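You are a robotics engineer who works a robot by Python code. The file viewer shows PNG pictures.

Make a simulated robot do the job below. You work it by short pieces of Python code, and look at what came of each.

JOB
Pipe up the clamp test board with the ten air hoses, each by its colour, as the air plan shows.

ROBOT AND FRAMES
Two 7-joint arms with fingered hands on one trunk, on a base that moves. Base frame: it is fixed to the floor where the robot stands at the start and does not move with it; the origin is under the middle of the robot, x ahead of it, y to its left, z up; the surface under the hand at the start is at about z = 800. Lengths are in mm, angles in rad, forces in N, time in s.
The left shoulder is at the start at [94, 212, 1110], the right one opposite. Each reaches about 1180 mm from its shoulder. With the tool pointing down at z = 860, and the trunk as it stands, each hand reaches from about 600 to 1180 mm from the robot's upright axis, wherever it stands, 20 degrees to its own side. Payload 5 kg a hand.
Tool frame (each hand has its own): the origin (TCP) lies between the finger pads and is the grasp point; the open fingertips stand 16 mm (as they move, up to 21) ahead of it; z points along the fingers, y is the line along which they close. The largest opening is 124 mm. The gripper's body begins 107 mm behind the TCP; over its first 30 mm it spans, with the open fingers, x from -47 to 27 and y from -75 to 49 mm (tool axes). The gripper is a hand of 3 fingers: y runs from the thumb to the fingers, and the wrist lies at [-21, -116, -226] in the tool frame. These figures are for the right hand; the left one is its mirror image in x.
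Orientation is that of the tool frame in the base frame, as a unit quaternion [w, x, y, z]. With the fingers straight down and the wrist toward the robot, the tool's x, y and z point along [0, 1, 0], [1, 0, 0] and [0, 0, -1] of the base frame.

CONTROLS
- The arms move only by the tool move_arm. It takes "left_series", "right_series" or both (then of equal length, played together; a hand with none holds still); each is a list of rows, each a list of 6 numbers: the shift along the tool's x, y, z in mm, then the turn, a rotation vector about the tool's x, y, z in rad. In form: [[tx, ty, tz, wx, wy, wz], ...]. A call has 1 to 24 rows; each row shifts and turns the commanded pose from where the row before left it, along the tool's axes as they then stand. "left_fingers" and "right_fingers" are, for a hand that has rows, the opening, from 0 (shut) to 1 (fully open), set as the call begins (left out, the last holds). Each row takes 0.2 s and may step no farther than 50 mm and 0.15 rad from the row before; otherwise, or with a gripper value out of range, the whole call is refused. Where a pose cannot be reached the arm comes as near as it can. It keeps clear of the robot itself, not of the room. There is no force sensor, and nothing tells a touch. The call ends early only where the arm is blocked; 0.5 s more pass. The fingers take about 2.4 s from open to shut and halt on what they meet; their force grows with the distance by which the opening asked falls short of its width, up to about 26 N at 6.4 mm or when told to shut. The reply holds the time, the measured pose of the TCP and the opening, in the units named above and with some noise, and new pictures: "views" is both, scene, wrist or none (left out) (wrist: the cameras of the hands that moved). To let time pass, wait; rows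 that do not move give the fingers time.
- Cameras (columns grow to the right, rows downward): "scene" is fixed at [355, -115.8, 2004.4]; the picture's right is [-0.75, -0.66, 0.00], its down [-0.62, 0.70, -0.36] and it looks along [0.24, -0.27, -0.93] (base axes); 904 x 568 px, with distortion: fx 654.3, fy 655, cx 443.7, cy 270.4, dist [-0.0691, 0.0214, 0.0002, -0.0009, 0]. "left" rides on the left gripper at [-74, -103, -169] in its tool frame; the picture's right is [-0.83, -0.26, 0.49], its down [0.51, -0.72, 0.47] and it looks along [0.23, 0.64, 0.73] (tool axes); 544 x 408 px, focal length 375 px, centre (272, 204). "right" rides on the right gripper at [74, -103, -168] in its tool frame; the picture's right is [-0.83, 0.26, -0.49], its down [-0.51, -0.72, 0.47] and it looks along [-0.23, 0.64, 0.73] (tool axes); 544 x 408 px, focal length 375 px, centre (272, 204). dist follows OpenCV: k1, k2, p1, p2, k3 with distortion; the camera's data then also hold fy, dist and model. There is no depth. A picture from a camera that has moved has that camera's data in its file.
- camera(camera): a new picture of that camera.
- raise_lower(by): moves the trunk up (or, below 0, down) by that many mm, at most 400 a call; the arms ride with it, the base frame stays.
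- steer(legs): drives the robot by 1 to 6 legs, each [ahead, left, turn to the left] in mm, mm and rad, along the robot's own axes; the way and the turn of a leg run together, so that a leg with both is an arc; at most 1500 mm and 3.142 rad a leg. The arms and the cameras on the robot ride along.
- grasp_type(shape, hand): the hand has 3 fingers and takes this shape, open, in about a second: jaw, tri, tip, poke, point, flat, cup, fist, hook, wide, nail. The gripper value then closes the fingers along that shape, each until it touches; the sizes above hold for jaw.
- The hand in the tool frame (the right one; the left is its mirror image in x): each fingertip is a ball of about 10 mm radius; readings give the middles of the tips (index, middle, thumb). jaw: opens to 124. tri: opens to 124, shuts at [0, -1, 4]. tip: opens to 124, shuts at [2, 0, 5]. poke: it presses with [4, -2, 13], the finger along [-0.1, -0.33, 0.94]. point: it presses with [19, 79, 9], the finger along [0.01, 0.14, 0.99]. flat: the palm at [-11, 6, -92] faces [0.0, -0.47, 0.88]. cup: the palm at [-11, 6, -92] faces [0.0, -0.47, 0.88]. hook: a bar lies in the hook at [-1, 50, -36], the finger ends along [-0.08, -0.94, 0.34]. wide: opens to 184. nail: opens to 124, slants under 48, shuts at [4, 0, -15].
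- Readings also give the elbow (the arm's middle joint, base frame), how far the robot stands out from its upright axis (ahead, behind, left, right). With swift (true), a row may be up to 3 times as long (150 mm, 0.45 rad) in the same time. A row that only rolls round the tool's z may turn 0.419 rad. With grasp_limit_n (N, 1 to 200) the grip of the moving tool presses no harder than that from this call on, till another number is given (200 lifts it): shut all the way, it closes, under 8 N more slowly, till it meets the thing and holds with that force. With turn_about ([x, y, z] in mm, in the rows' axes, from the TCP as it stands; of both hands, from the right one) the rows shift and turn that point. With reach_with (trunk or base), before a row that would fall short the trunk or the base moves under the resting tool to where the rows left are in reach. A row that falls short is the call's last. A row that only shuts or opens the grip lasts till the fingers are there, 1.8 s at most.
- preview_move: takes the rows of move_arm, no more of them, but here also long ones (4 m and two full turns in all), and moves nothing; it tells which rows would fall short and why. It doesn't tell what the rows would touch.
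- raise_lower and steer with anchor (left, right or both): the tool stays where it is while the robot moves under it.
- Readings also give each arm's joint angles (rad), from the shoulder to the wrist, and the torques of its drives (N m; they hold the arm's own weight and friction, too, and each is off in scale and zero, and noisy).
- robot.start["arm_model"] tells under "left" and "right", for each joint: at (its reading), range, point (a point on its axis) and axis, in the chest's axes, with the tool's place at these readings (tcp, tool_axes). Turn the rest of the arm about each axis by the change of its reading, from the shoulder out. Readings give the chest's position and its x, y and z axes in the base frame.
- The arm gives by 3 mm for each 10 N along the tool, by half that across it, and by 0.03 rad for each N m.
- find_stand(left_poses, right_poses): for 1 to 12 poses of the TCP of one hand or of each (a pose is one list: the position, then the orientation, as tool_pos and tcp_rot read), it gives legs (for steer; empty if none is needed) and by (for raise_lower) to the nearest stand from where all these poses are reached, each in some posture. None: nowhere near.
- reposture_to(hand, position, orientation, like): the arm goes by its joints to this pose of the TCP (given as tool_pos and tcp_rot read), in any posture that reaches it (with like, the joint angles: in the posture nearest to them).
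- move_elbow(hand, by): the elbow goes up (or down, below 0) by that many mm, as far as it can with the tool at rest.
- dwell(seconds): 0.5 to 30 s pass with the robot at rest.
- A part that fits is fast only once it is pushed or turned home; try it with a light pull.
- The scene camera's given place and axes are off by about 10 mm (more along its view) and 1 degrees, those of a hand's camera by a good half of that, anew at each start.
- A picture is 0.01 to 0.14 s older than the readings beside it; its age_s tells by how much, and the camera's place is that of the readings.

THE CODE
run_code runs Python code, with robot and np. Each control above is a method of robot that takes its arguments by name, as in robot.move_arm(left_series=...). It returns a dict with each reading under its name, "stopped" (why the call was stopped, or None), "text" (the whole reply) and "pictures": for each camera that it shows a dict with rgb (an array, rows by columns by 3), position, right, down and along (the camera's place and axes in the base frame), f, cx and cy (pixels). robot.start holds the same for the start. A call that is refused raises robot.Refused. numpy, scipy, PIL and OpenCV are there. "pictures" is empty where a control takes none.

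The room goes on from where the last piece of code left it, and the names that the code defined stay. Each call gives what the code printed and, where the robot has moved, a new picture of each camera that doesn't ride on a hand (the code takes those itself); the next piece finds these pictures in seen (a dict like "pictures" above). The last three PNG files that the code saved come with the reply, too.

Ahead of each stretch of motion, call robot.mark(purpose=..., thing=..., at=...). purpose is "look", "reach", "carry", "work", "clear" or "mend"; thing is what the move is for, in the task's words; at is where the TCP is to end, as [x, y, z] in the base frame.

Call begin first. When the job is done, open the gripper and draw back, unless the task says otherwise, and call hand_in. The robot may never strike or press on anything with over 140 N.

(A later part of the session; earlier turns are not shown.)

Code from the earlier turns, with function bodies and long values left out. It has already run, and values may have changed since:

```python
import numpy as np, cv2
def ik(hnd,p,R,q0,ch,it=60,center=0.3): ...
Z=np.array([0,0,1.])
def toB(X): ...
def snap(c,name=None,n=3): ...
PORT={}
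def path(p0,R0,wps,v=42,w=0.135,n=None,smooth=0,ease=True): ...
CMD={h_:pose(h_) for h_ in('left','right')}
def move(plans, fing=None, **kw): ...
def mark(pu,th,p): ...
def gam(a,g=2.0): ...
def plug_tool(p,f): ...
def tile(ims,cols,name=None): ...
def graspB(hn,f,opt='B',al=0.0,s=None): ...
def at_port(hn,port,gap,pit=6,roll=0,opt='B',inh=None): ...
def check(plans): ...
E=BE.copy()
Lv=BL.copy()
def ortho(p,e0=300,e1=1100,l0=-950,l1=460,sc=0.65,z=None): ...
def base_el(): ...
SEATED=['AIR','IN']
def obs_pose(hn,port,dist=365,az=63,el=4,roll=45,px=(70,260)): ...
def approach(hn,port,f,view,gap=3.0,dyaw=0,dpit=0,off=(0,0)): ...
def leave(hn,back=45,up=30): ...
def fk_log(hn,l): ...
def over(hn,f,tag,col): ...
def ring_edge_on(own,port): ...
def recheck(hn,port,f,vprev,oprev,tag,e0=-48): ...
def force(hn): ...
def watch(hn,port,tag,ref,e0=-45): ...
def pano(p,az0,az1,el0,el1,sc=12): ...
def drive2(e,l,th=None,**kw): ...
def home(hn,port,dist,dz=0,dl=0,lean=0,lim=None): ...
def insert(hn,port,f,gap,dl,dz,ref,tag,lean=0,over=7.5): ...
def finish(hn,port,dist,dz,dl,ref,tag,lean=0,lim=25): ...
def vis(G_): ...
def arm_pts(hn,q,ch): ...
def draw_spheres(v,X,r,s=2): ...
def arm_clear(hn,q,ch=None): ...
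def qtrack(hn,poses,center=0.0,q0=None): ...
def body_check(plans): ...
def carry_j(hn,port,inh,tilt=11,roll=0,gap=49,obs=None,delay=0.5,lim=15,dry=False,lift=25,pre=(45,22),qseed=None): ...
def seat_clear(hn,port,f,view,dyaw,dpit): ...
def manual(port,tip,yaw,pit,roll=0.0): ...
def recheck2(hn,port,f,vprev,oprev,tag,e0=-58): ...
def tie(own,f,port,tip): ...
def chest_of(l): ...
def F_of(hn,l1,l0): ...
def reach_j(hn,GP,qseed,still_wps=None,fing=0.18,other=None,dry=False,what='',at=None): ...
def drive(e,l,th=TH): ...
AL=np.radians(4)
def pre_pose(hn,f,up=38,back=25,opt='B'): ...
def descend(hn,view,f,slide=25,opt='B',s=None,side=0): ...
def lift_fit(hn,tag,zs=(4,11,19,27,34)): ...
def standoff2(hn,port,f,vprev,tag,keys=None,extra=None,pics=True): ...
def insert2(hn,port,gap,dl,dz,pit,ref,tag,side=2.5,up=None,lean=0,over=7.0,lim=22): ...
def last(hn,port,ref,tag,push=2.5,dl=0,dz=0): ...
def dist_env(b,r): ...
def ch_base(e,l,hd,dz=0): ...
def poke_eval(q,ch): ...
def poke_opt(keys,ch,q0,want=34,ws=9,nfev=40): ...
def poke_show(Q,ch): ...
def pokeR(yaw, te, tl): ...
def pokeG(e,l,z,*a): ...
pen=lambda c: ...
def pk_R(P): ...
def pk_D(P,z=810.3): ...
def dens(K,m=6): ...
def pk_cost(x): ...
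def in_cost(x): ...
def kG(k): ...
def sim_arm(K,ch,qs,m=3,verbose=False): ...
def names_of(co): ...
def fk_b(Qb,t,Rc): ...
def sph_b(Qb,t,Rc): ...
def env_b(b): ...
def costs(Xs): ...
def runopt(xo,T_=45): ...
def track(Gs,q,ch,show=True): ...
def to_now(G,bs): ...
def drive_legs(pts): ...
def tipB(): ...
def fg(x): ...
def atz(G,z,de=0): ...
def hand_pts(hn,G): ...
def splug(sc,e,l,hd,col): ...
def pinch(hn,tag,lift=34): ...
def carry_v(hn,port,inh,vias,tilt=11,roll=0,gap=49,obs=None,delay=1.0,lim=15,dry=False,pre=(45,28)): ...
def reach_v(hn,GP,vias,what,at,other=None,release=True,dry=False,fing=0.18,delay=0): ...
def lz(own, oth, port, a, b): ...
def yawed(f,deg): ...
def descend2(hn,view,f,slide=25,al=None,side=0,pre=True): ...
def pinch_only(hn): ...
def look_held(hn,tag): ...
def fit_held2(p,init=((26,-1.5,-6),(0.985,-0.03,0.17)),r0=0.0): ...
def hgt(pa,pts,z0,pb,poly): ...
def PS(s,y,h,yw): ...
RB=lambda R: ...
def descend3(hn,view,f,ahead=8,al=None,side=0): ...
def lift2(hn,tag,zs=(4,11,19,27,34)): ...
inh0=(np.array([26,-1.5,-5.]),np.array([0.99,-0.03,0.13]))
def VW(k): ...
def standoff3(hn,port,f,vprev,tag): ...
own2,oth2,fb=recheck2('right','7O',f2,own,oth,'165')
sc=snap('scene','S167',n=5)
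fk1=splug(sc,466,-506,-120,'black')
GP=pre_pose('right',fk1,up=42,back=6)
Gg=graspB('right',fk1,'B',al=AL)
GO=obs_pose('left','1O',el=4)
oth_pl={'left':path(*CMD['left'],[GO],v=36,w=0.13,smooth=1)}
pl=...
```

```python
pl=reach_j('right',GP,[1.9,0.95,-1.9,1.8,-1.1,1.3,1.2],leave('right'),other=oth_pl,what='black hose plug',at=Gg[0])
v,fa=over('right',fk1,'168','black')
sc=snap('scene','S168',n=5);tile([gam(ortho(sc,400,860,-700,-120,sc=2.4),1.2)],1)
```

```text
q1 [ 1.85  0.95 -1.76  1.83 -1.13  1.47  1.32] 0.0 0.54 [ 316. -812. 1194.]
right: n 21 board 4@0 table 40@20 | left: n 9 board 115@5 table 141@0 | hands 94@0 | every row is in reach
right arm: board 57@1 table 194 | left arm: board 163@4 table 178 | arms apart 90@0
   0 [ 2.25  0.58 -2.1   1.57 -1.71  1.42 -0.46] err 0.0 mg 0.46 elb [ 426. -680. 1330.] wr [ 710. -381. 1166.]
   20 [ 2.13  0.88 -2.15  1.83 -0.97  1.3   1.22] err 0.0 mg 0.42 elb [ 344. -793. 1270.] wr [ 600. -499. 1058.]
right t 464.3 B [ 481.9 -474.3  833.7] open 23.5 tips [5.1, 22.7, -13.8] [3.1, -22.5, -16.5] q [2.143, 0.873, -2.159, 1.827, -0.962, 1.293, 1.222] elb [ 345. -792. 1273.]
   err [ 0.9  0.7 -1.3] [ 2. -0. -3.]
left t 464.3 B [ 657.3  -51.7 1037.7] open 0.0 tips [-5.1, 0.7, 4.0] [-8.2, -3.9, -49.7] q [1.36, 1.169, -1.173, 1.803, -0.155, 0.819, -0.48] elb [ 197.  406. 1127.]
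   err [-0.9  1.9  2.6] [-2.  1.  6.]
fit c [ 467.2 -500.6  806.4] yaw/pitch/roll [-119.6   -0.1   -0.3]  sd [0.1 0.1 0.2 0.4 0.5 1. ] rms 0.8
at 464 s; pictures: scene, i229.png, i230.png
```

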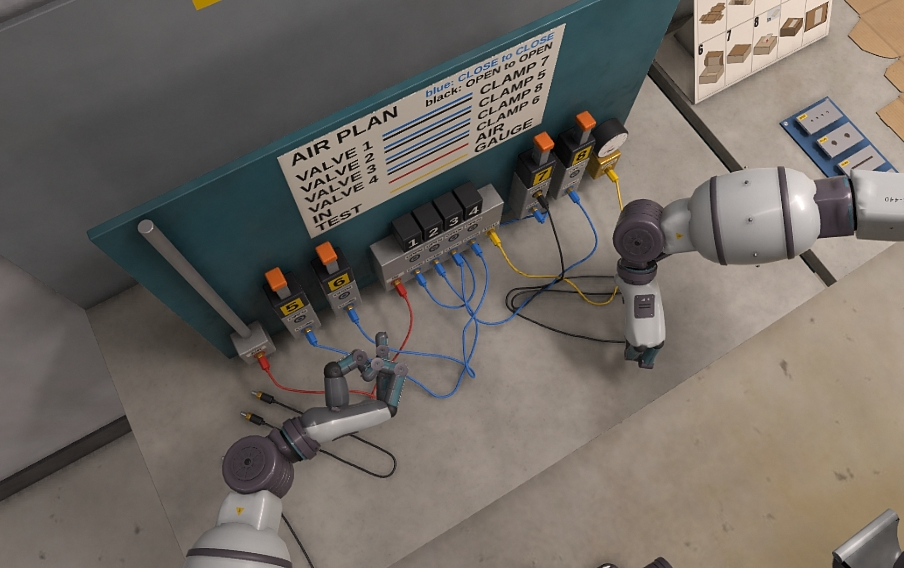

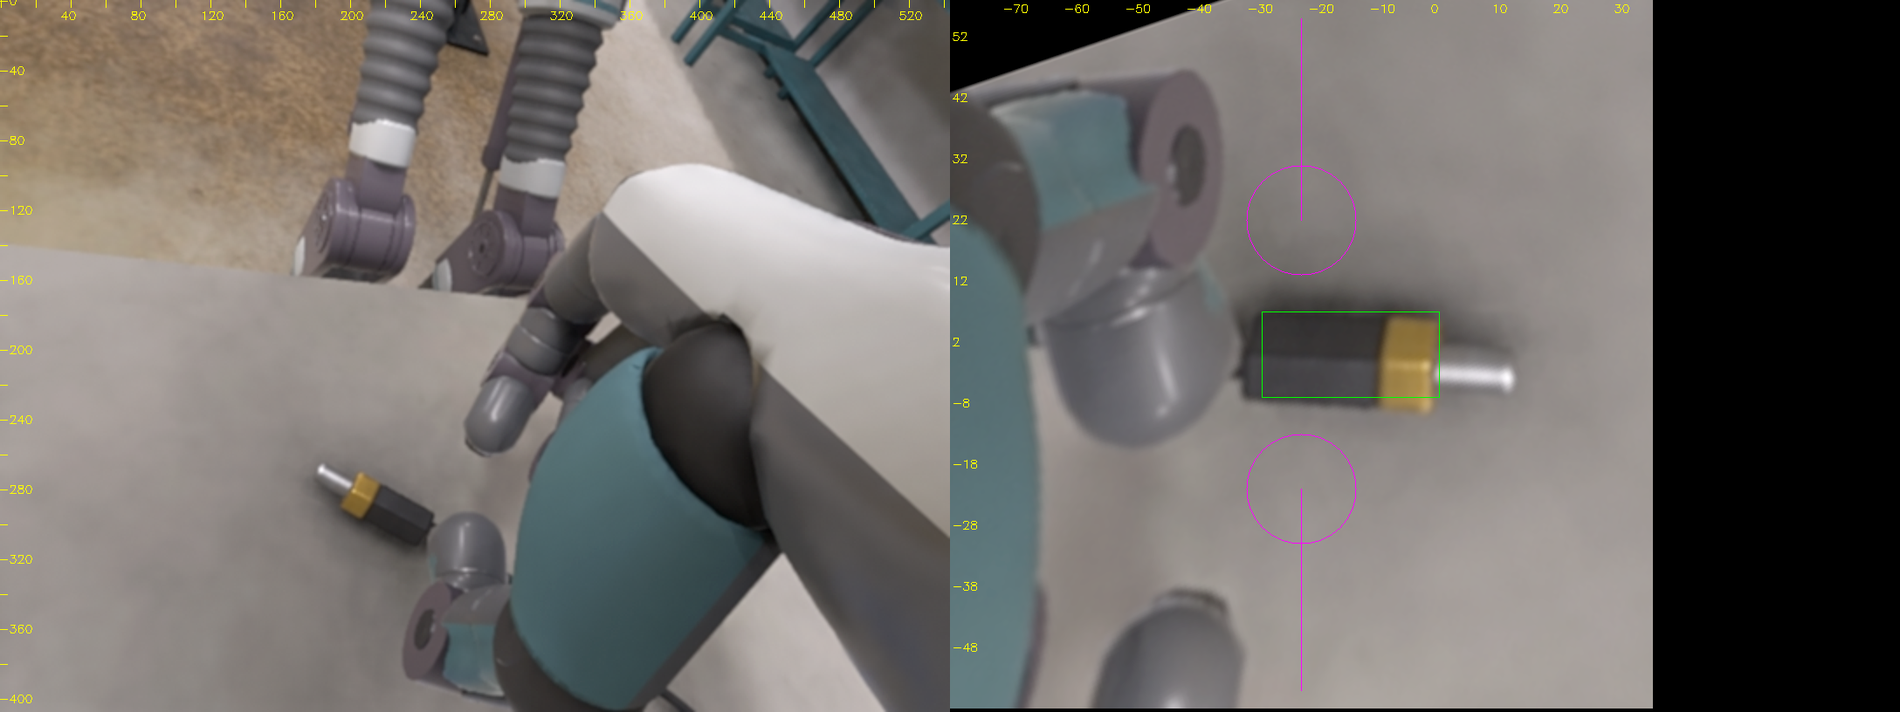

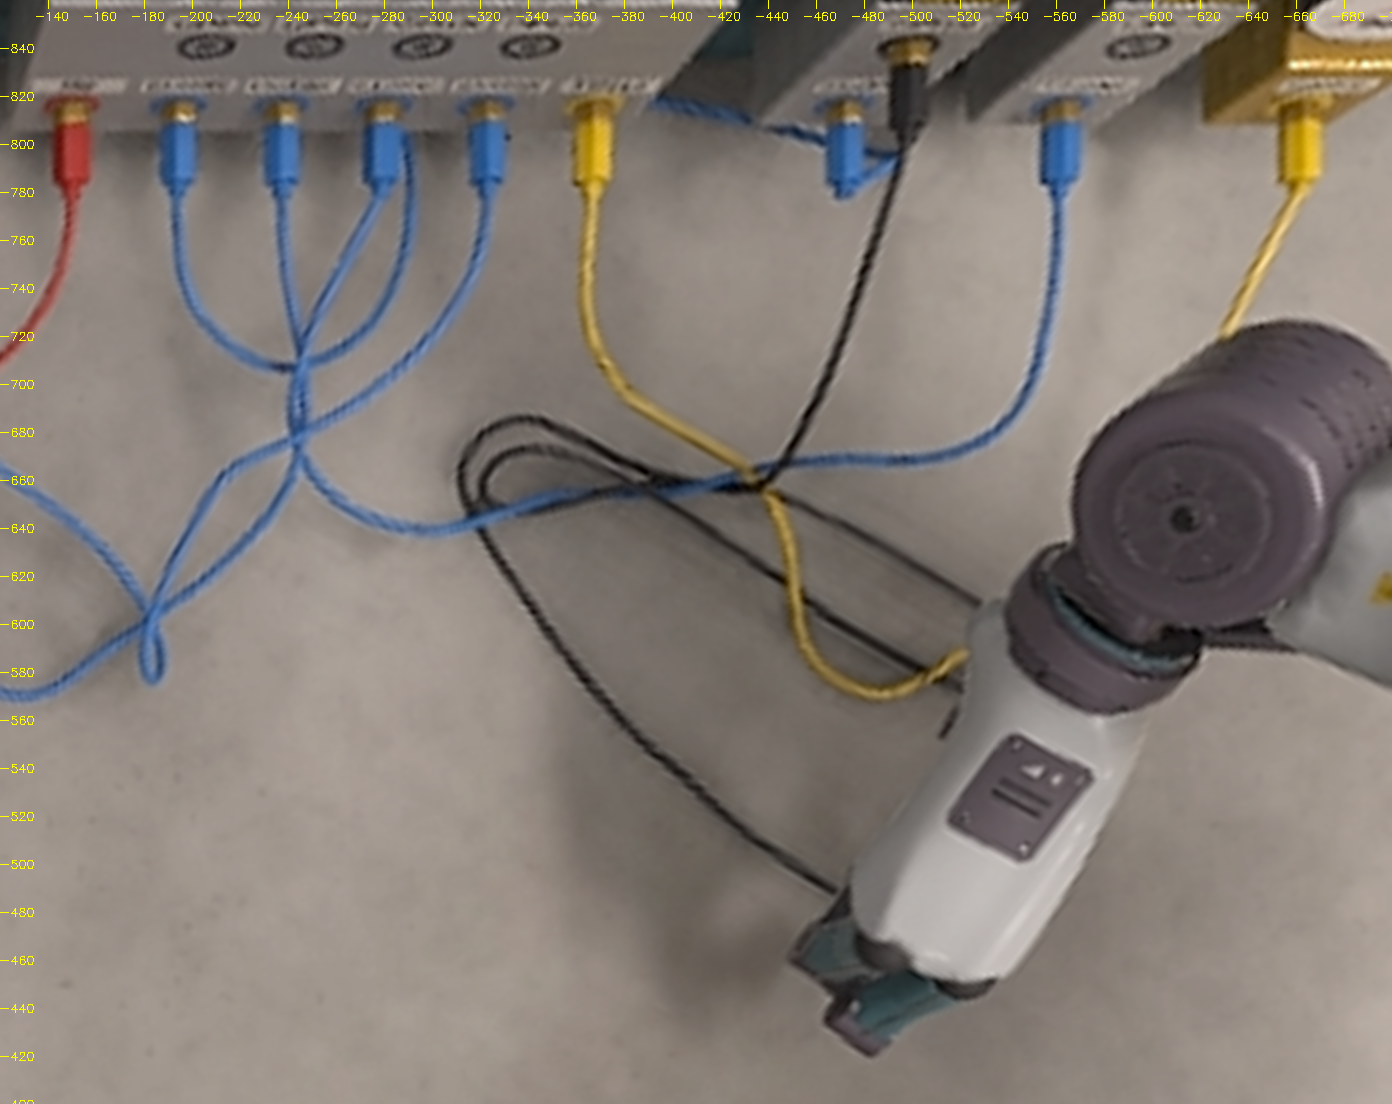

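```python
if descend('right',v,fa,slide=0):
    if pinch_only('right'):
        mark('carry','black hose plug to VALVE 1 OPEN',PORT['1O']-E*20);v,fh=lift2('right','169');inh=plug_tool(v,fh)
        vias=[(458,-380,862,0.25),(460,-245,910,0.6),(530,-195,985,0.9),(620,-185,990,1.0)]
        r=carry_v('right','1O',inh,vias,tilt=12,roll=-15,dry=True)
    else: v,fh=look_held('right','169')
```

```text
right t 465.4 B [ 477.4 -480.5  794. ] open 23.8 tips [5.0, 20.7, -14.8] [3.1, -22.5, -16.5] q [2.068, 0.859, -2.175, 1.787, -0.991, 1.248, 1.182] elb [ 351. -787. 1254.]
   err [ 0.3 -0.1  0.8] [5. 2. 2.]
  down z 794.2 dz -0.24
right t 467.2 B [ 477.5 -480.4  793.7] open 10.4 tips [6.3, 13.7, -14.7] [3.3, -17.0, -16.8] q [2.068, 0.859, -2.175, 1.789, -0.993, 1.246, 1.182] elb [ 352. -788. 1256.]
   err [ 0.3 -0.1  0.5] [5. 2. 2.]
  tips apart 30.7
right t 468.7 B [ 477.1 -480.8  827.6] open 6.8 tips [6.5, 12.4, -14.1] [2.7, -14.2, -17.1] q [2.114, 0.878, -2.159, 1.824, -0.981, 1.288, 1.216] elb [ 342. -790. 1270.]
   err [-0.1 -0.5  0.4] [-5.  4.  2.]
fit c [ 467.7 -499.7  833.8] yaw/pitch/roll [-117.3   -6.2    5.7]  sd [0.1 0.3 0.5 0.6 0.9 1.1] rms 0.96
  tool: c [23.5 -1.6 -4.6] d [ 0.98 -0.04  0.18] | index [-13.3   6.1 -19. ] thumb [ 13.4   8.5 -22.3]
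plug pitch 1.4 | seated board 9.7(#11,box1) table 127(#0) (np.float64(47.2), '2C', 1) cam e 803.6
right: n 19 board 59@18 table 39@0 | hands 59@16 | every row is in reach
right arm: board 106@18 table 195 | arms apart 59@16
[250.3, 237.4, 214.3, 182.4, 147.9, 112.4, 82.1, 60.3]
   0 [ 2.12  0.85 -2.15  1.86 -1.    1.29  1.21] err 0.0 mg 0.41 elb [ 354. -781. 1274.] wr [ 590. -473. 1060.]
   18 [ 2.21  0.18 -2.04  1.51 -1.61  1.49 -0.15] err 0.0 mg 0.51 elb [ 485. -497. 1333.] wr [ 654. -123. 1165.]
at 469 s; pictures: scene, i231.png
```

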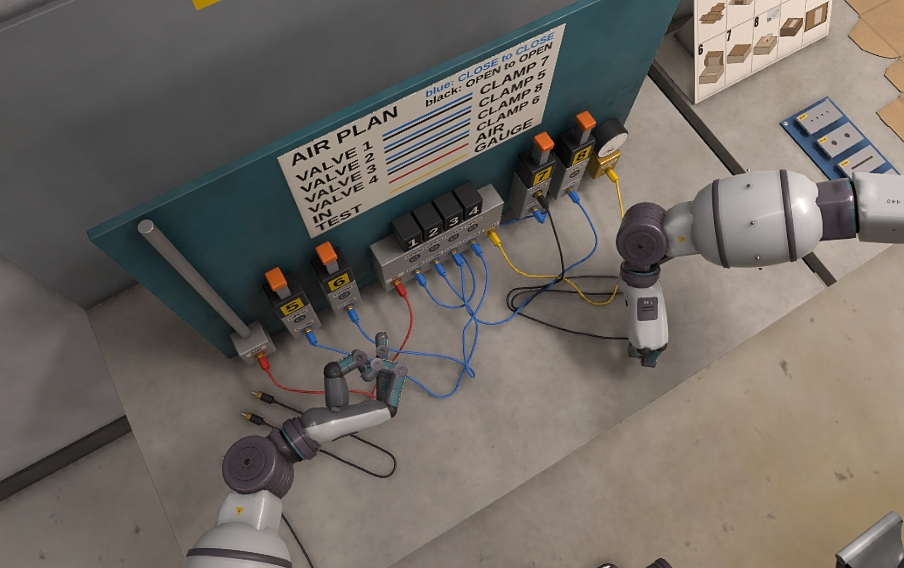

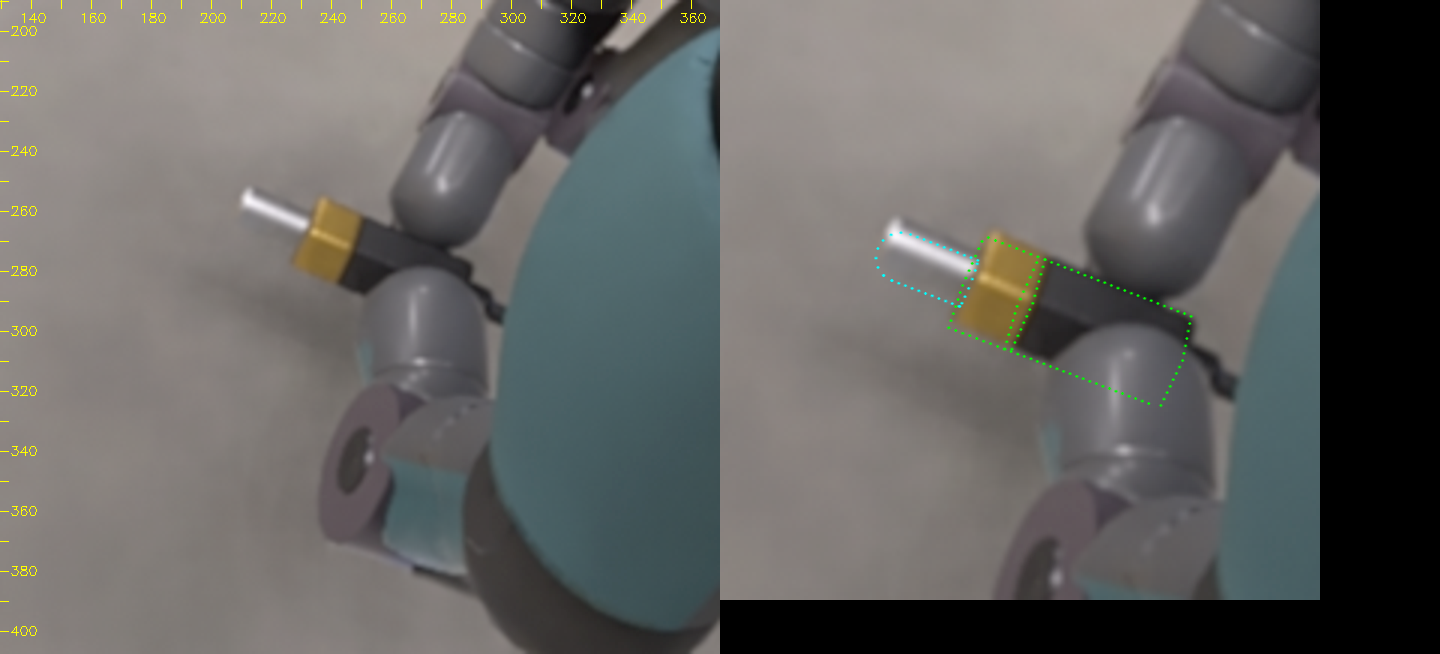

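```python
r=carry_v('right','1O',inh,vias,tilt=12,roll=-15)
own,oth,f2=standoff3('right','1O',fh,v,'170')
```

```text
plug pitch 1.4 | seated board 9.7(#11,box1) table 127(#0) (np.float64(47.2), '2C', 1) cam e 803.6
right: n 19 board 59@18 table 39@0 | hands 59@16 | every row is in reach
right arm: board 106@18 table 195 | arms apart 59@16
[250.3, 237.4, 214.3, 182.4, 147.9, 112.4, 82.1, 60.3]
   0 [ 2.12  0.85 -2.15  1.86 -1.    1.29  1.21] err 0.0 mg 0.41 elb [ 354. -781. 1274.] wr [ 590. -473. 1060.]
   18 [ 2.21  0.18 -2.04  1.51 -1.61  1.49 -0.15] err 0.0 mg 0.51 elb [ 485. -497. 1333.] wr [ 654. -123. 1165.]
right t 473.0 B [ 716.9 -181.6  924.7] open 5.3 tips [5.5, 12.2, -13.3] [2.8, -13.9, -17.2] q [2.206, 0.176, -2.037, 1.503, -1.606, 1.499, -0.155] elb [ 487. -496. 1335.]
   err [-1.  -1.3 -1.1] [-5.  4.  0.]
R170 1O [-2.4  0.6] 0.33; 2O [-2.1  0.4] 0.31; 3O [-1.9  0.5] 0.30; 4O [-1.7  0.3] 0.25
R170 ['1O', '2O', '3O', '4O'] dv [-0.7 -0.6 -0.  -0.5  1.3  0.2] res 0.06
L170 1O [-0.2 -0.7] 0.46; 2O [-0.2 -0.6] 0.38
L170 ['1O', '2O'] dv [ 0.2  0.1  0.1 -0.4 -0.1  0.6] res 0.04
fit c [ 741.4 -182.5  934.9] yaw/pitch/roll [ 0.9  2.1 17.1]  sd [0.1 0.1 0.1 0.2 0.4 0.7] rms 1.01
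  tip rel. port [-35.   -0.6  -0. ] r0 11.0
  tool: c [25.7 -2.4 -5. ] d [ 0.98 -0.05  0.17] | index [-14.2   1.1 -22.1] thumb [ 10.4  11.1 -24. ]
at 473 s; pictures: scene, i232.png, i233.png, i234.png
```

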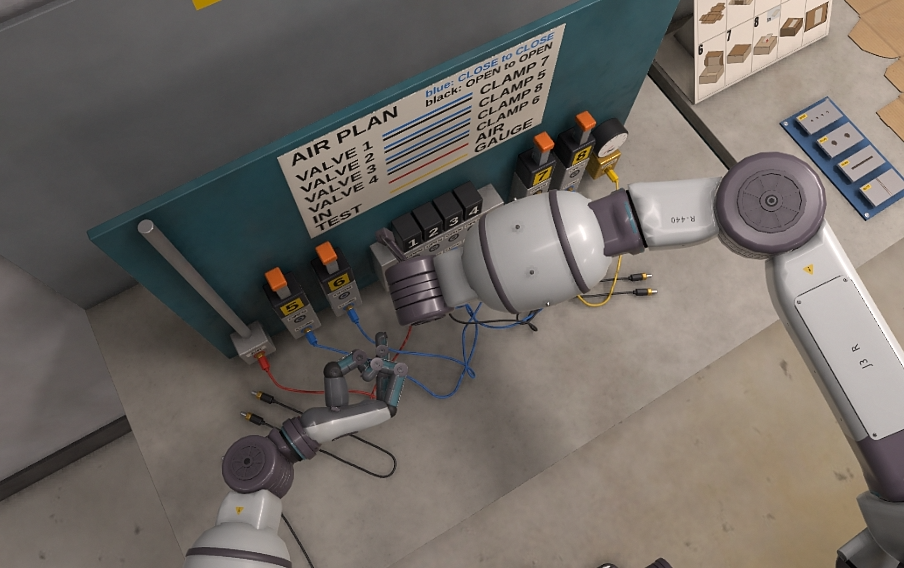

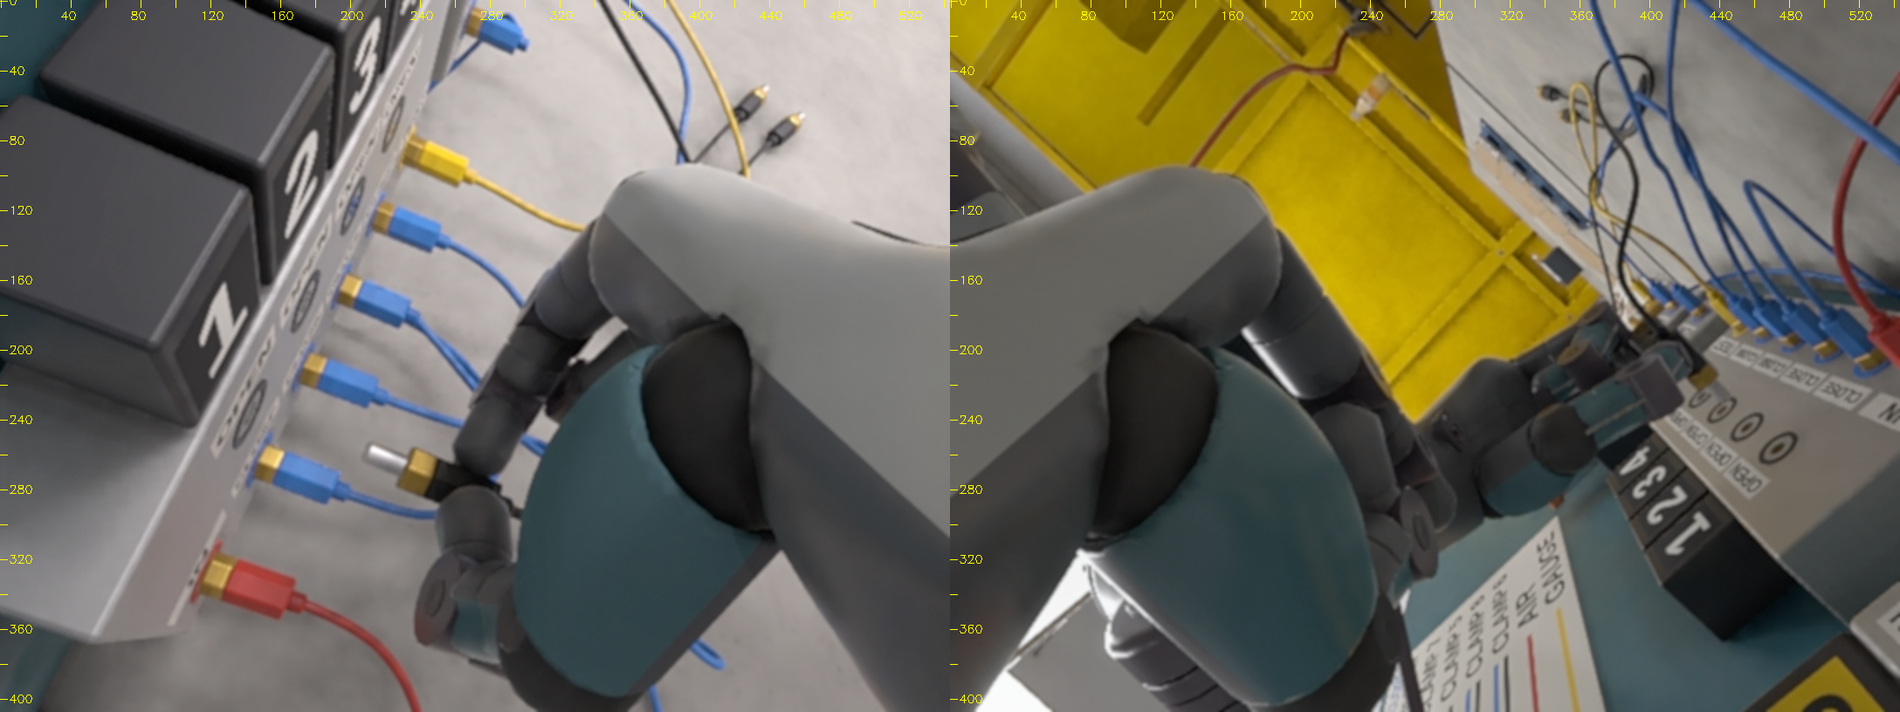

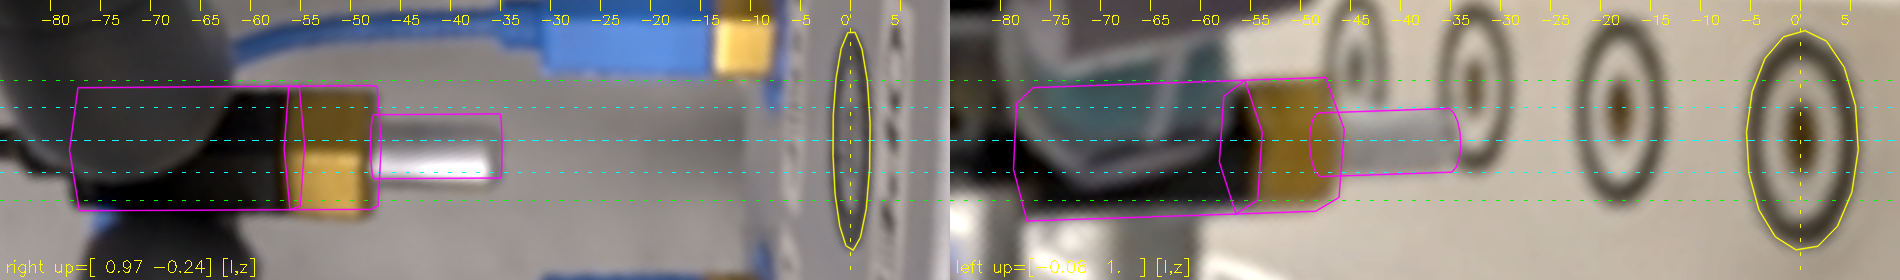

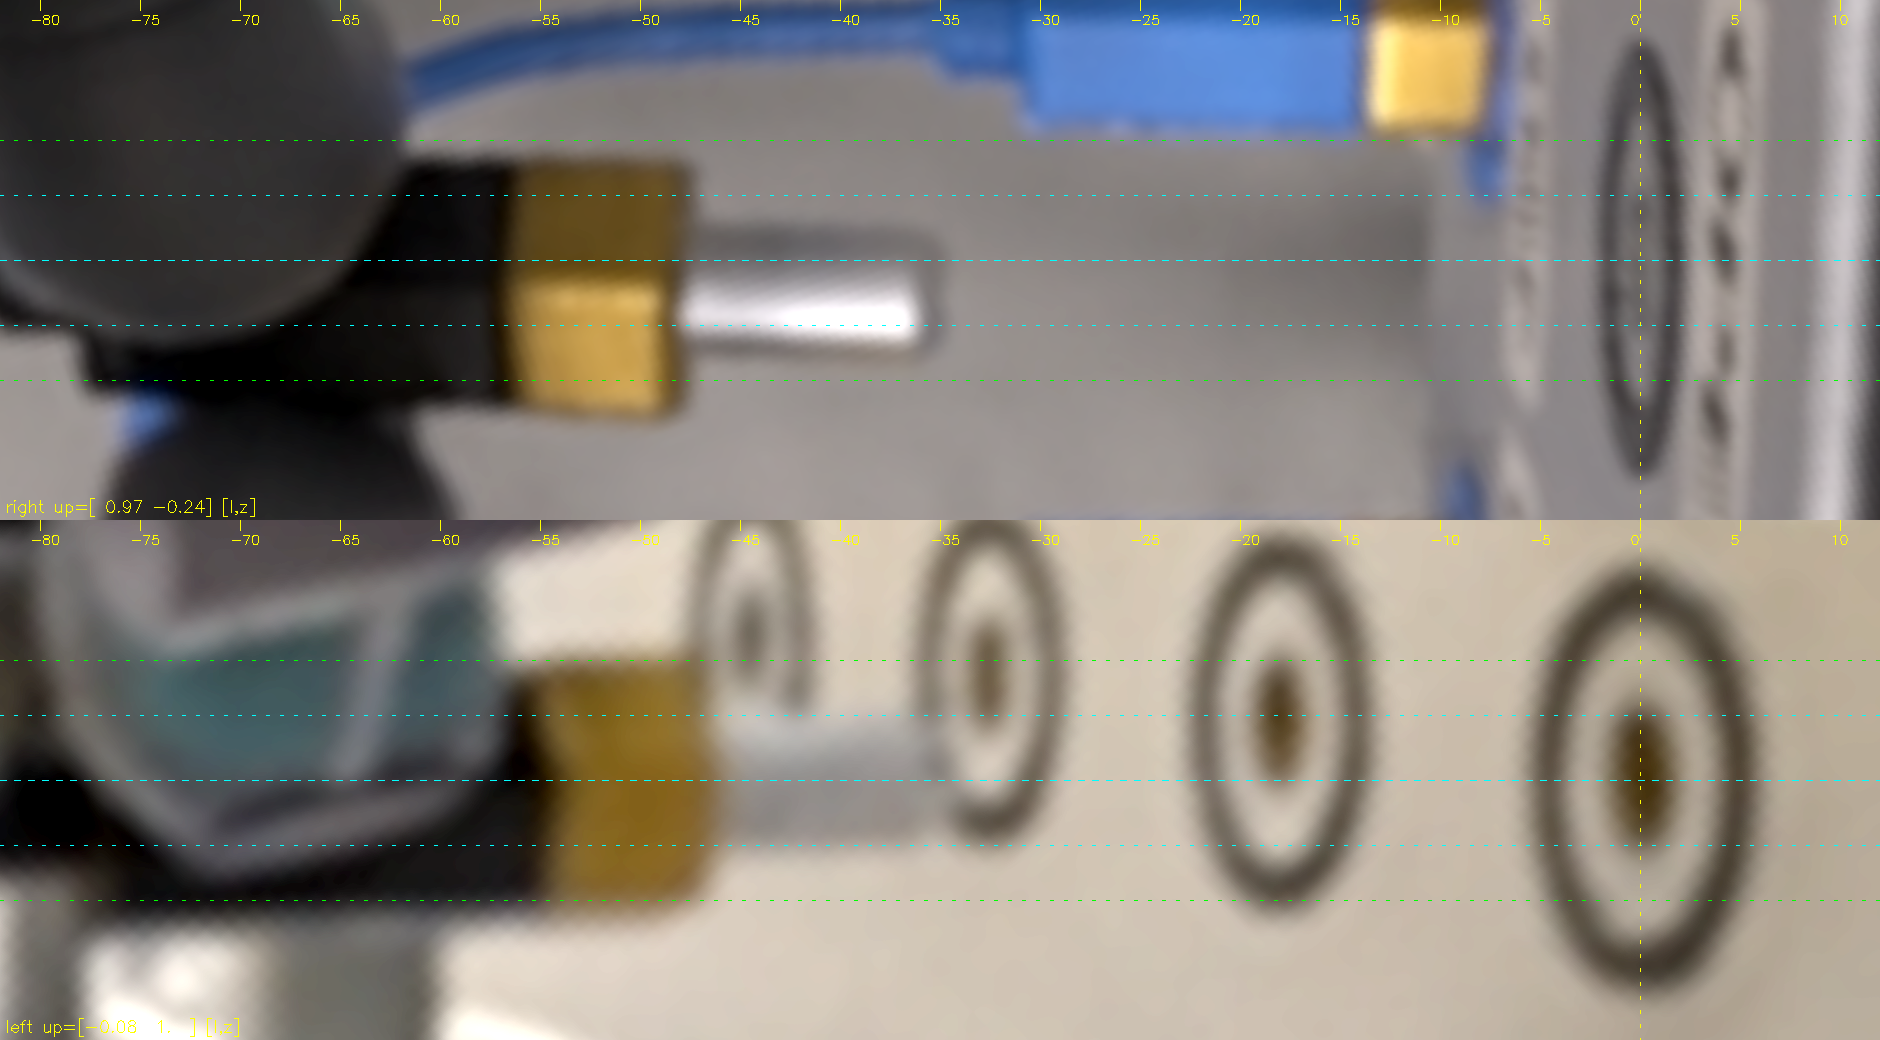

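```python
l_,z_=lz(own,oth,'1O',-1.85,0.1)
f2=manual('1O',(-34.9,l_,z_),-1.2,2.0,f2[2])
seat_clear('right','1O',f2,own,0,0.5)
approach('right','1O',f2,own,gap=6.0,dyaw=0,dpit=0.5,off=(0,-0.5))
own2,oth2,fb=recheck2('right','1O',f2,own,oth,'171');oth2['mate']=own2
```

```text
l,z [-1.92 -0.06]
seated: board 12.1(#11,box1) table 126(#0) (np.float64(45.6), '2C', 1) cam e 799.7
right t 474.1 B [ 747.1 -179.3  924.9] open 4.9 tips [5.5, 12.2, -13.3] [3.2, -13.6, -15.8] q [2.19, 0.154, -2.033, 1.414, -1.616, 1.491, -0.209] elb [ 491. -484. 1328.]
   err [ 0.2 -1.  -0.1] [-1. -1. -1.]
  by readings [-4.2  0.3  0. ]
  watcher shift [0.29 0.25] 1665 hand de,dz [ 1.24 -0.22] corr 0.49
  ring edge-on e,y,contrast [0.8  0.   0.48]
at 474 s; pictures: scene, i235.png
```

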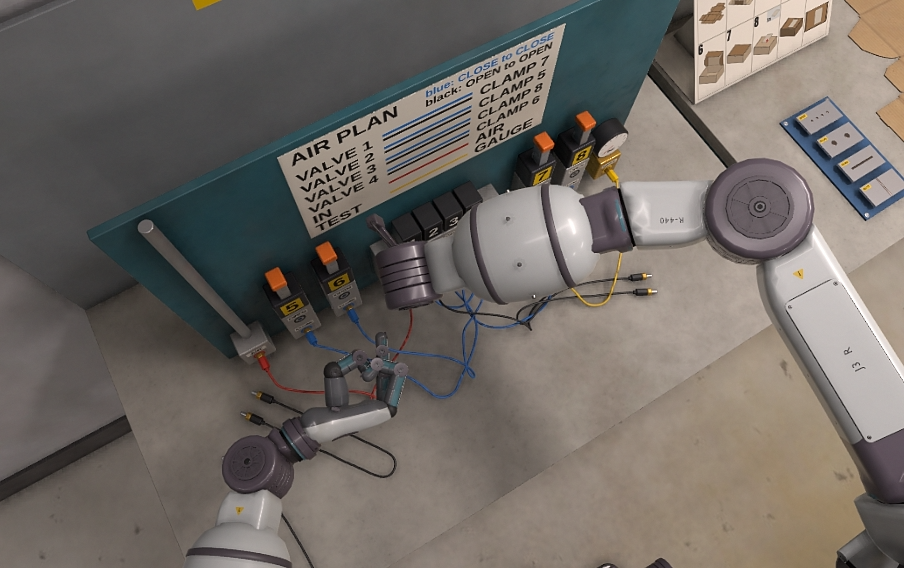

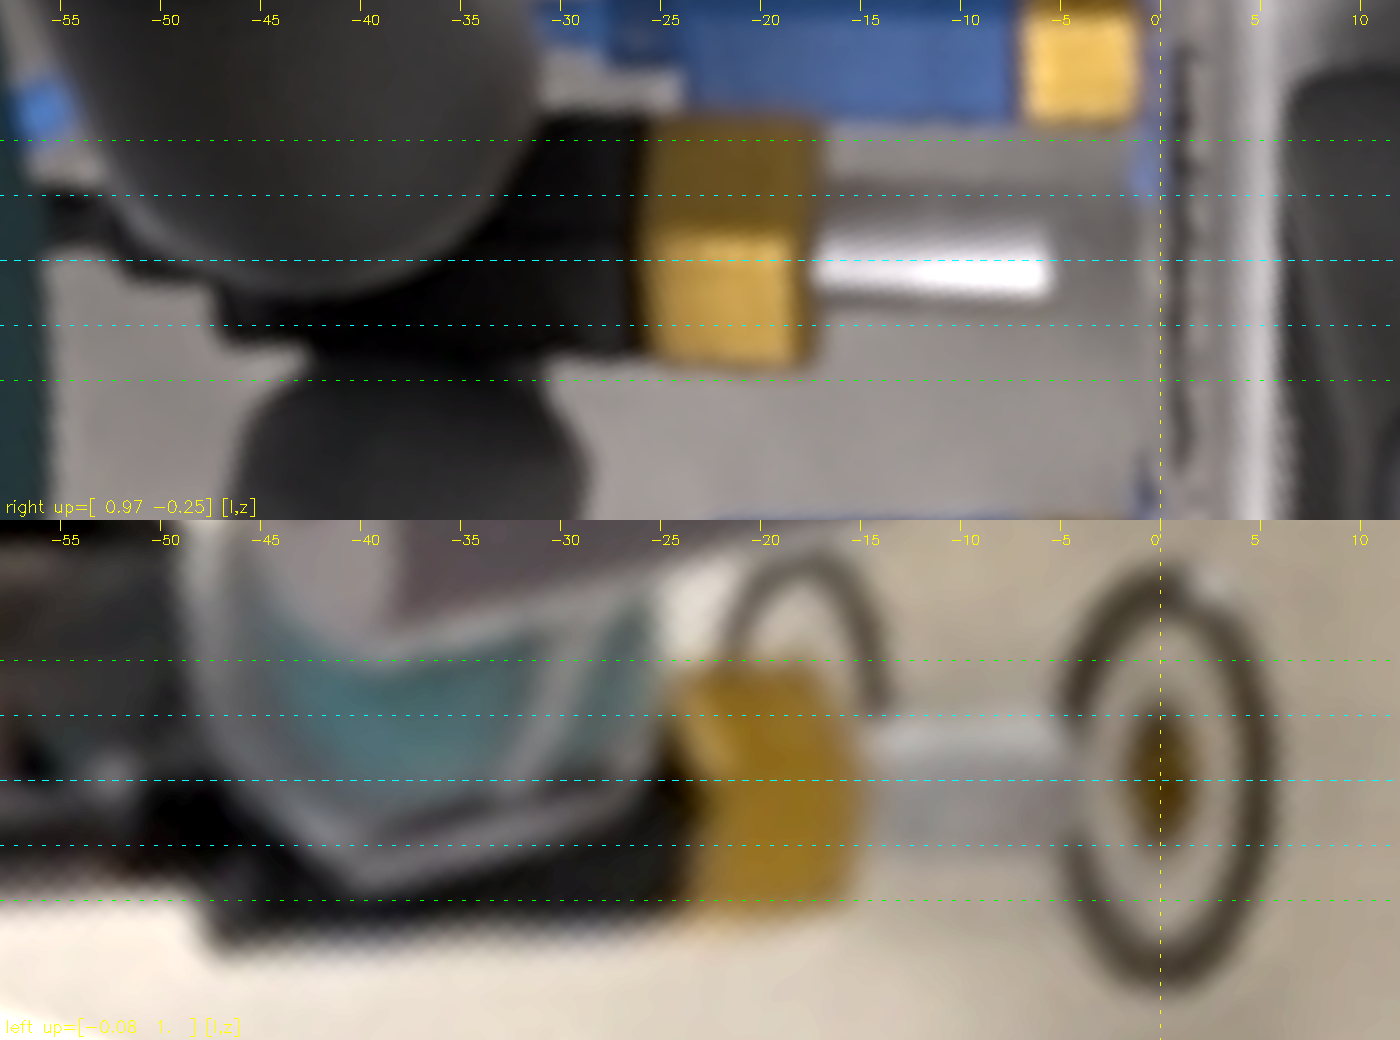

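```python
insert2('right','1O',4.3,-0.3,-0.1,2.6,oth2,'172',side=1.6,over=9.5)
```

```text
right t 475.3 B [ 755.8 -178.8  924.5] open 4.9 tips [5.5, 12.2, -13.3] [3.2, -13.6, -15.8] q [2.185, 0.145, -2.032, 1.382, -1.616, 1.491, -0.23] elb [ 487. -481. 1323.]
   err [-0.9 -0.7 -0.7] [-1. -1. -1.]
hand pushes with [2.2 0.8 1.2] res [-0.3  0.2  0.2  1.5 -0.3 -0.1  1. ] | full [7.4 3.4 0.7] [-0.63  1.25 -0.43]
right t 476.5 B [ 769.  -178.8  926.4] open 4.5 tips [5.5, 12.2, -13.3] [1.3, -14.2, -17.3] q [2.182, 0.127, -2.042, 1.332, -1.602, 1.482, -0.264] elb [ 487. -476. 1323.]
   err [-5.5 -1.8  0.4] [-3.  1. -1.]
hand pushes with [18.1  6.6 -1. ] res [-0.3 -0.3  0.1  1.5  0.2 -0.1  2.2] | full [23.3  8.1 -1.2] [-0.42  1.2  -0.24]
  camera e 804.1
at 477 s; pictures: scene, i236.png
```

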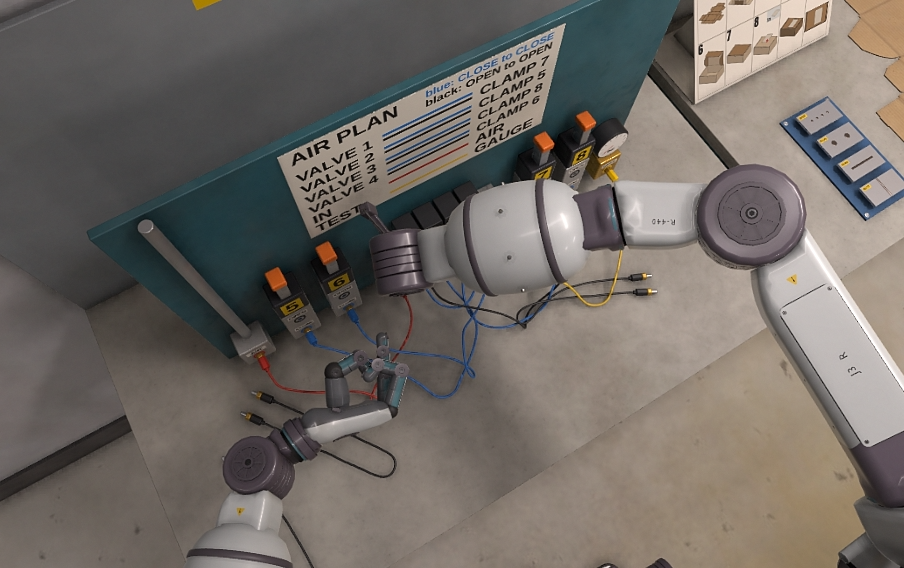

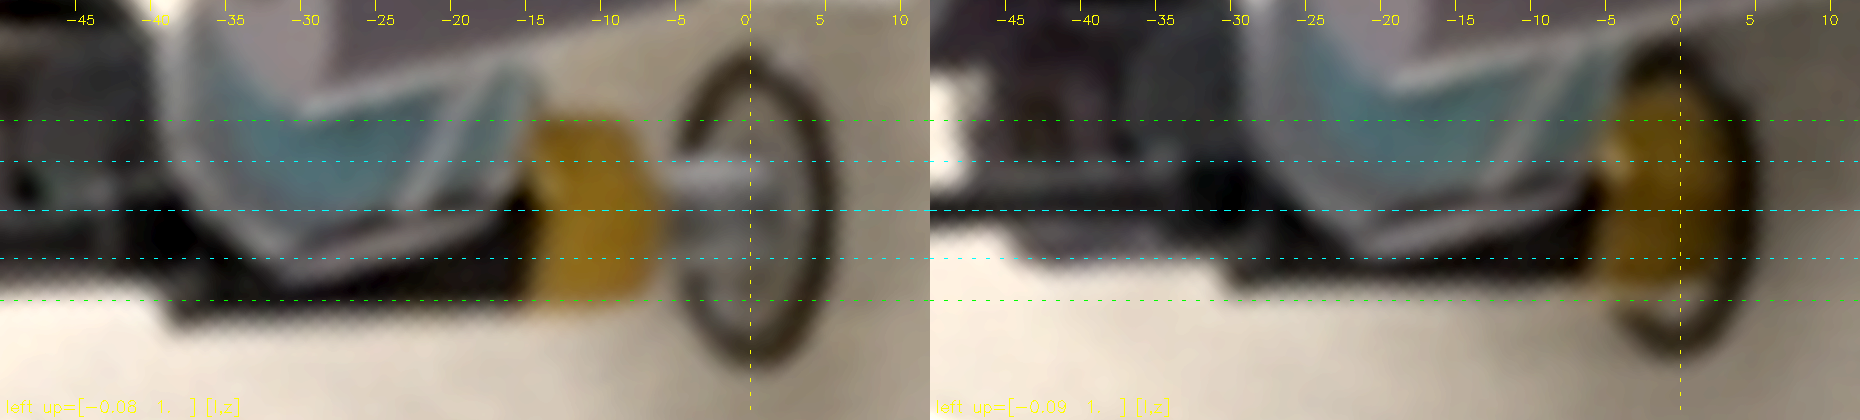

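```python
last('right','1O',oth2,'173',push=0)
SEATED.append('1O')
s154=VW('S154');fD1=splug(s154,663,233,1,'black');fD2=splug(s154,665,278,12,'black')
```

```text
right t 477.5 B [ 767.5 -178.6  925.6] open 4.5 tips [5.5, 12.2, -13.3] [2.2, -14.5, -15.9] q [2.187, 0.134, -2.04, 1.353, -1.607, 1.48, -0.25] elb [ 490. -477. 1324.]
   err [ 5.2 -1.6 -0.4] [-0. -4. -4.]
hand pushes with [-8.4  3.3  0.3] res [-0.   0.2  0.1  0.9  0.3 -0.2  1.3] | full [-4.6  5.4 -0.2] [-0.6   0.83 -0.26]
fit c [661.2 232.6 806.4] yaw/pitch/roll [ 1.5 -0.   1.2]  sd [0.2 0.3 0.1 0.7 0.3 2.5] rms 0.76
fit c [662.6 277.1 806.4] yaw/pitch/roll [10.3 -0.   1.1]  sd [0.3 0.3 0.1 0.7 0.3 2.5] rms 0.76
at 477 s; pictures: scene, i237.png
```

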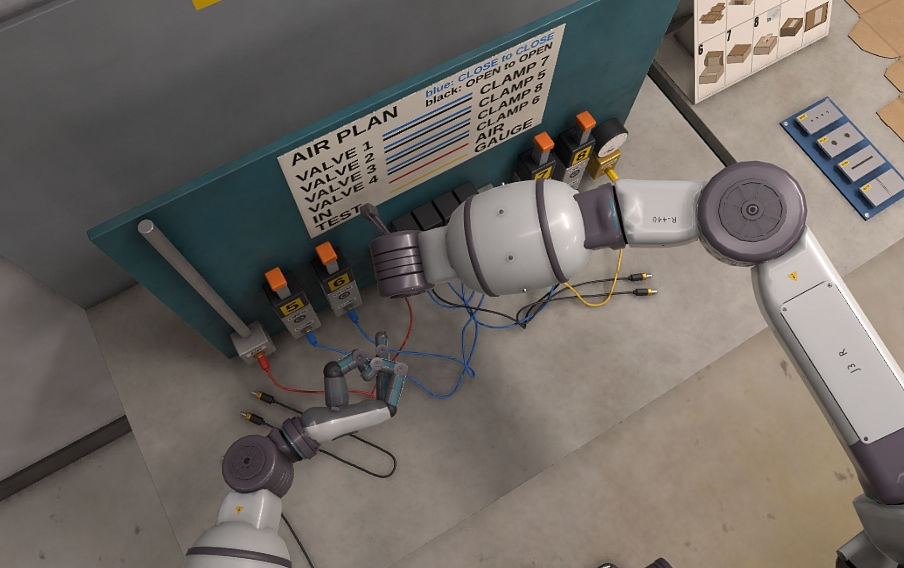

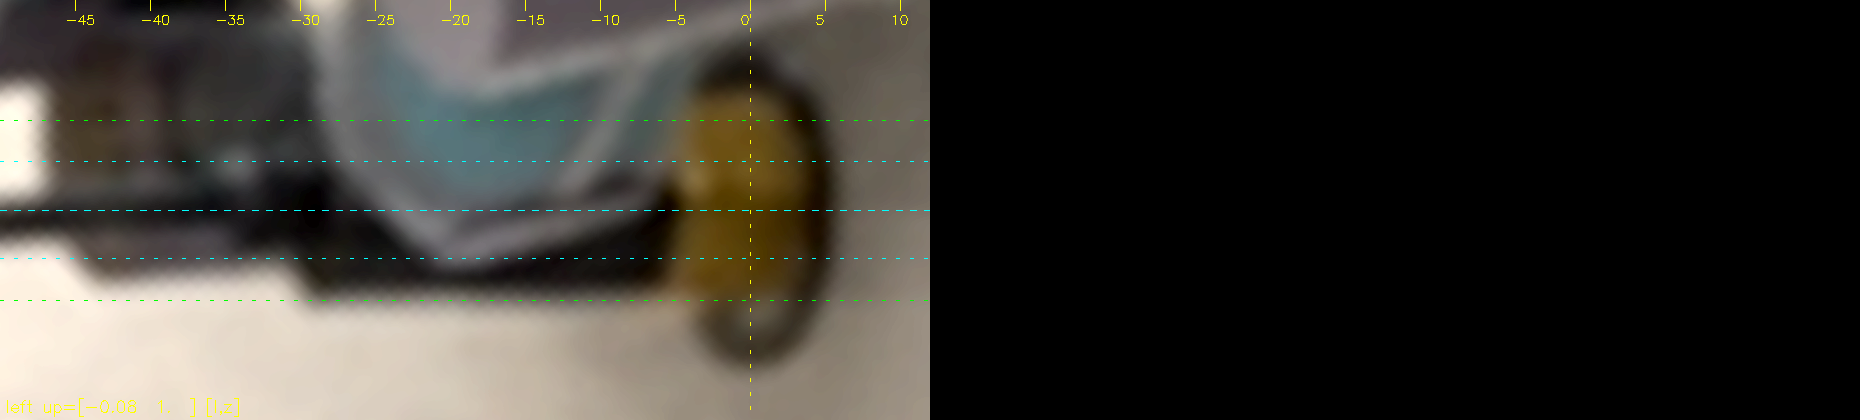

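```python
q0=np.array([2.1,0.15,-2.05,1.5,-1.7,1.6,-0.2])
for bl in (160,180,200):
    ch=ch_base(-51,bl,0);o=[]
    for nm,G_ in (('D1',graspB('right',fD1,'B',al=AL)),('D2',graspB('right',fD2,'B',al=AL)),('D2+30',graspB('right',yawed(fD2,30),'B',al=AL)),('2O',at_port('right','2O',0,3,-17,'B',inh0)),('2Os',at_port('right','2O',100,3,-17,'B',inh0)),('5O',at_port('right','5O',0,3,-20,'B',inh0))):
        q,err,mg,pts=ik('right',G_[0],G_[1],q0,ch);o.append(f'{nm} {err:.0f}/{mg:.2f}')
    G_=obs_pose('left','2O',el=13);q,err,mg,pts=ik('left',G_[0],G_[1],np.array([1.7,0.42,-1.66,1.75,-0.47,0.07,-0.05]),ch);o.append(f'obs2O {err:.0f}/{mg:.2f}')
    print(bl,o)
print(toB(CMD['left'][0]).round(),base_el())
tile([gam(ortho(s154,360,800,100,420,sc=2.2),1.2)],1)
```

```text
160 ['D1 0/0.31', 'D2 0/0.32', 'D2+30 0/0.44', '2O 0/0.49', '2Os 0/0.43', '5O 0/0.48', 'obs2O 0/0.73']
180 ['D1 0/0.32', 'D2 0/0.33', 'D2+30 0/0.44', '2O 0/0.50', '2Os 0/0.44', '5O 0/0.48', 'obs2O 0/0.75']
200 ['D1 0/0.32', 'D2 0/0.33', 'D2+30 0/0.44', '2O 0/0.51', '2Os 0/0.45', '5O 0/0.48', 'obs2O 0/0.76']
[ 658.  -54. 1035.] [ -51.87 -230.37]
at 477 s; pictures: i238.png
```

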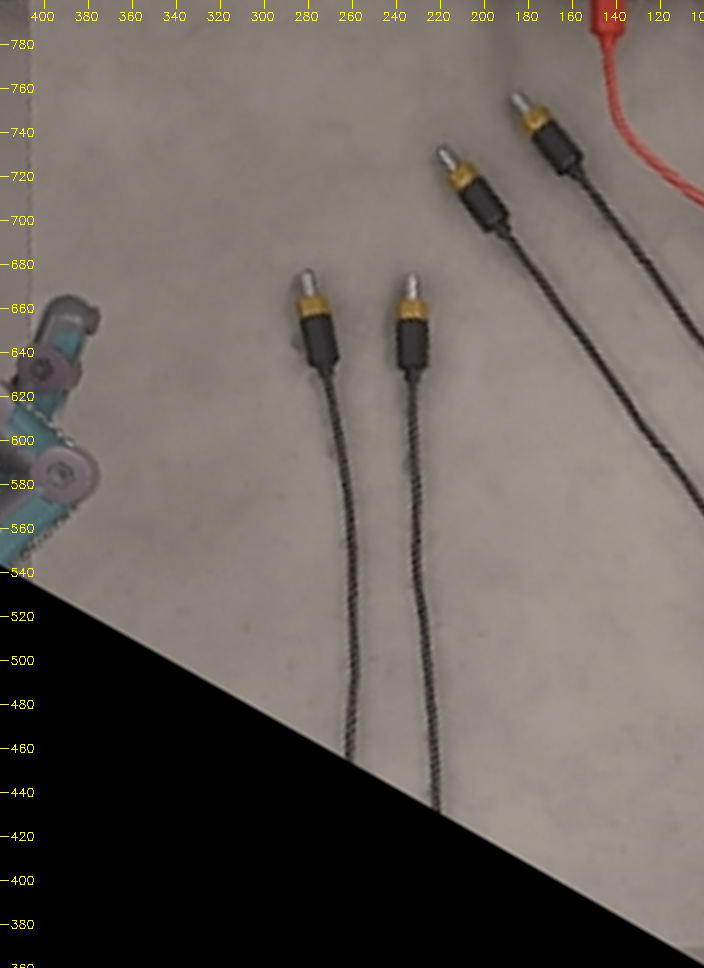

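```python
BL1=175;shift=BL1-base_el()[1]
GP=pre_pose('right',fD1,up=42,back=24);Gg=graspB('right',fD1,'B',al=AL)
GPw=(GP[0]-Lv*shift+Z*125,GP[1]);GWw=(CMD['left'][0]+Lv*190-E*55,CMD['left'][1])
ok=reach_v('right',GPw,[],'black hose plug',Gg[0],other=GWw,dry=True)
if ok:
    reach_v('right',GPw,[],'black hose plug',Gg[0],other=GWw)
    drive_legs([(-51,BL1,0)])
    pl=path(*CMD['right'],[GP],v=36)
    if check({'right':pl}):
        body_check({'right':pl});move({'right':pl});v,fa=over('right',fD1,'174','black')
```

```text
right: n 10 board 13@0 table 127@0 | left: n 6 board 123@0 table 141@0 | hands 95@0 | every row is in reach
right arm: board 68@1 table 305 | left arm: board 186@0 table 180 | arms apart 90@0
   0 [ 2.19  0.14 -2.04  1.36 -1.6   1.48 -0.25] err 0.0 mg 0.52 elb [ 489. -477. 1323.] wr [ 698. -120. 1165.]
   9 [ 2.29  0.08 -2.05  1.64 -1.46  1.74 -0.12] err 0.0 mg 0.27 elb [ 480. -451. 1371.] wr [ 572.  -60. 1183.]
right: n 10 board 13@0 table 127@0 | left: n 6 board 123@0 table 141@0 | hands 95@0 | every row is in reach
right arm: board 68@1 table 305 | left arm: board 186@0 table 180 | arms apart 90@0
   0 [ 2.19  0.14 -2.04  1.36 -1.6   1.48 -0.25] err 0.0 mg 0.52 elb [ 489. -477. 1323.] wr [ 698. -120. 1165.]
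   9 [ 2.29  0.08 -2.05  1.64 -1.46  1.74 -0.12] err 0.0 mg 0.27 elb [ 480. -451. 1371.] wr [ 572.  -60. 1183.]
right t 479.9 B [ 610.1 -173.4  959.9] open 22.1 tips [5.0, 21.3, -13.6] [3.0, -21.9, -16.4] q [2.288, 0.08, -2.047, 1.639, -1.461, 1.747, -0.12] elb [ 481. -451. 1371.]
   err [-1.7  1.1 -0.1] [-2.  3.  1.]
left t 479.9 B [ 603.3  135.8 1037.2] open 0.0 tips [-5.1, 0.7, 4.0] [-8.2, -3.9, -49.7] q [1.216, 1.403, -1.101, 1.665, -0.035, 1.176, -0.602] elb [ 101.  446. 1188.]
   err [ 0.1 -0.5  2.1] [-4.  0.  4.]
[[1.265, 405.464, -0.001]]
left t 483.9 B [ 606.7  545.1 1037.2] open 0.0 tips [-5.1, 0.7, 4.0] [-8.2, -3.9, -49.7] q [1.215, 1.403, -1.101, 1.665, -0.035, 1.176, -0.602] elb [ 108.  856. 1194.]
right t 483.9 B [612.6 235.9 960.4] open 22.1 tips [5.0, 21.3, -13.6] [3.0, -21.9, -16.4] q [2.288, 0.08, -2.047, 1.637, -1.459, 1.749, -0.122] elb [ 487.  -40. 1368.]
base [-50.  180.1] -0.31 None
right: n 5 board 158@3 table 40@4 | hands 125@4 | every row is in reach
right arm: board 172@4 table 204 | arms apart 125@4
right t 485.3 B [613.2 232.6 836. ] open 22.1 tips [5.0, 21.3, -13.6] [3.0, -21.9, -16.4] q [2.126, 0.038, -2.147, 1.566, -1.574, 1.637, -0.082] elb [ 493.  -24. 1294.]
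   err [1.4 1.7 1. ] [ 1.  5. -5.]
fit c [662.  233.  806.3] yaw/pitch/roll [1.7 0.  2.7]  sd [0.1 0.1 0.2 0.3 0.4 0.6] rms 0.84
at 485 s; pictures: scene, i239.png
```

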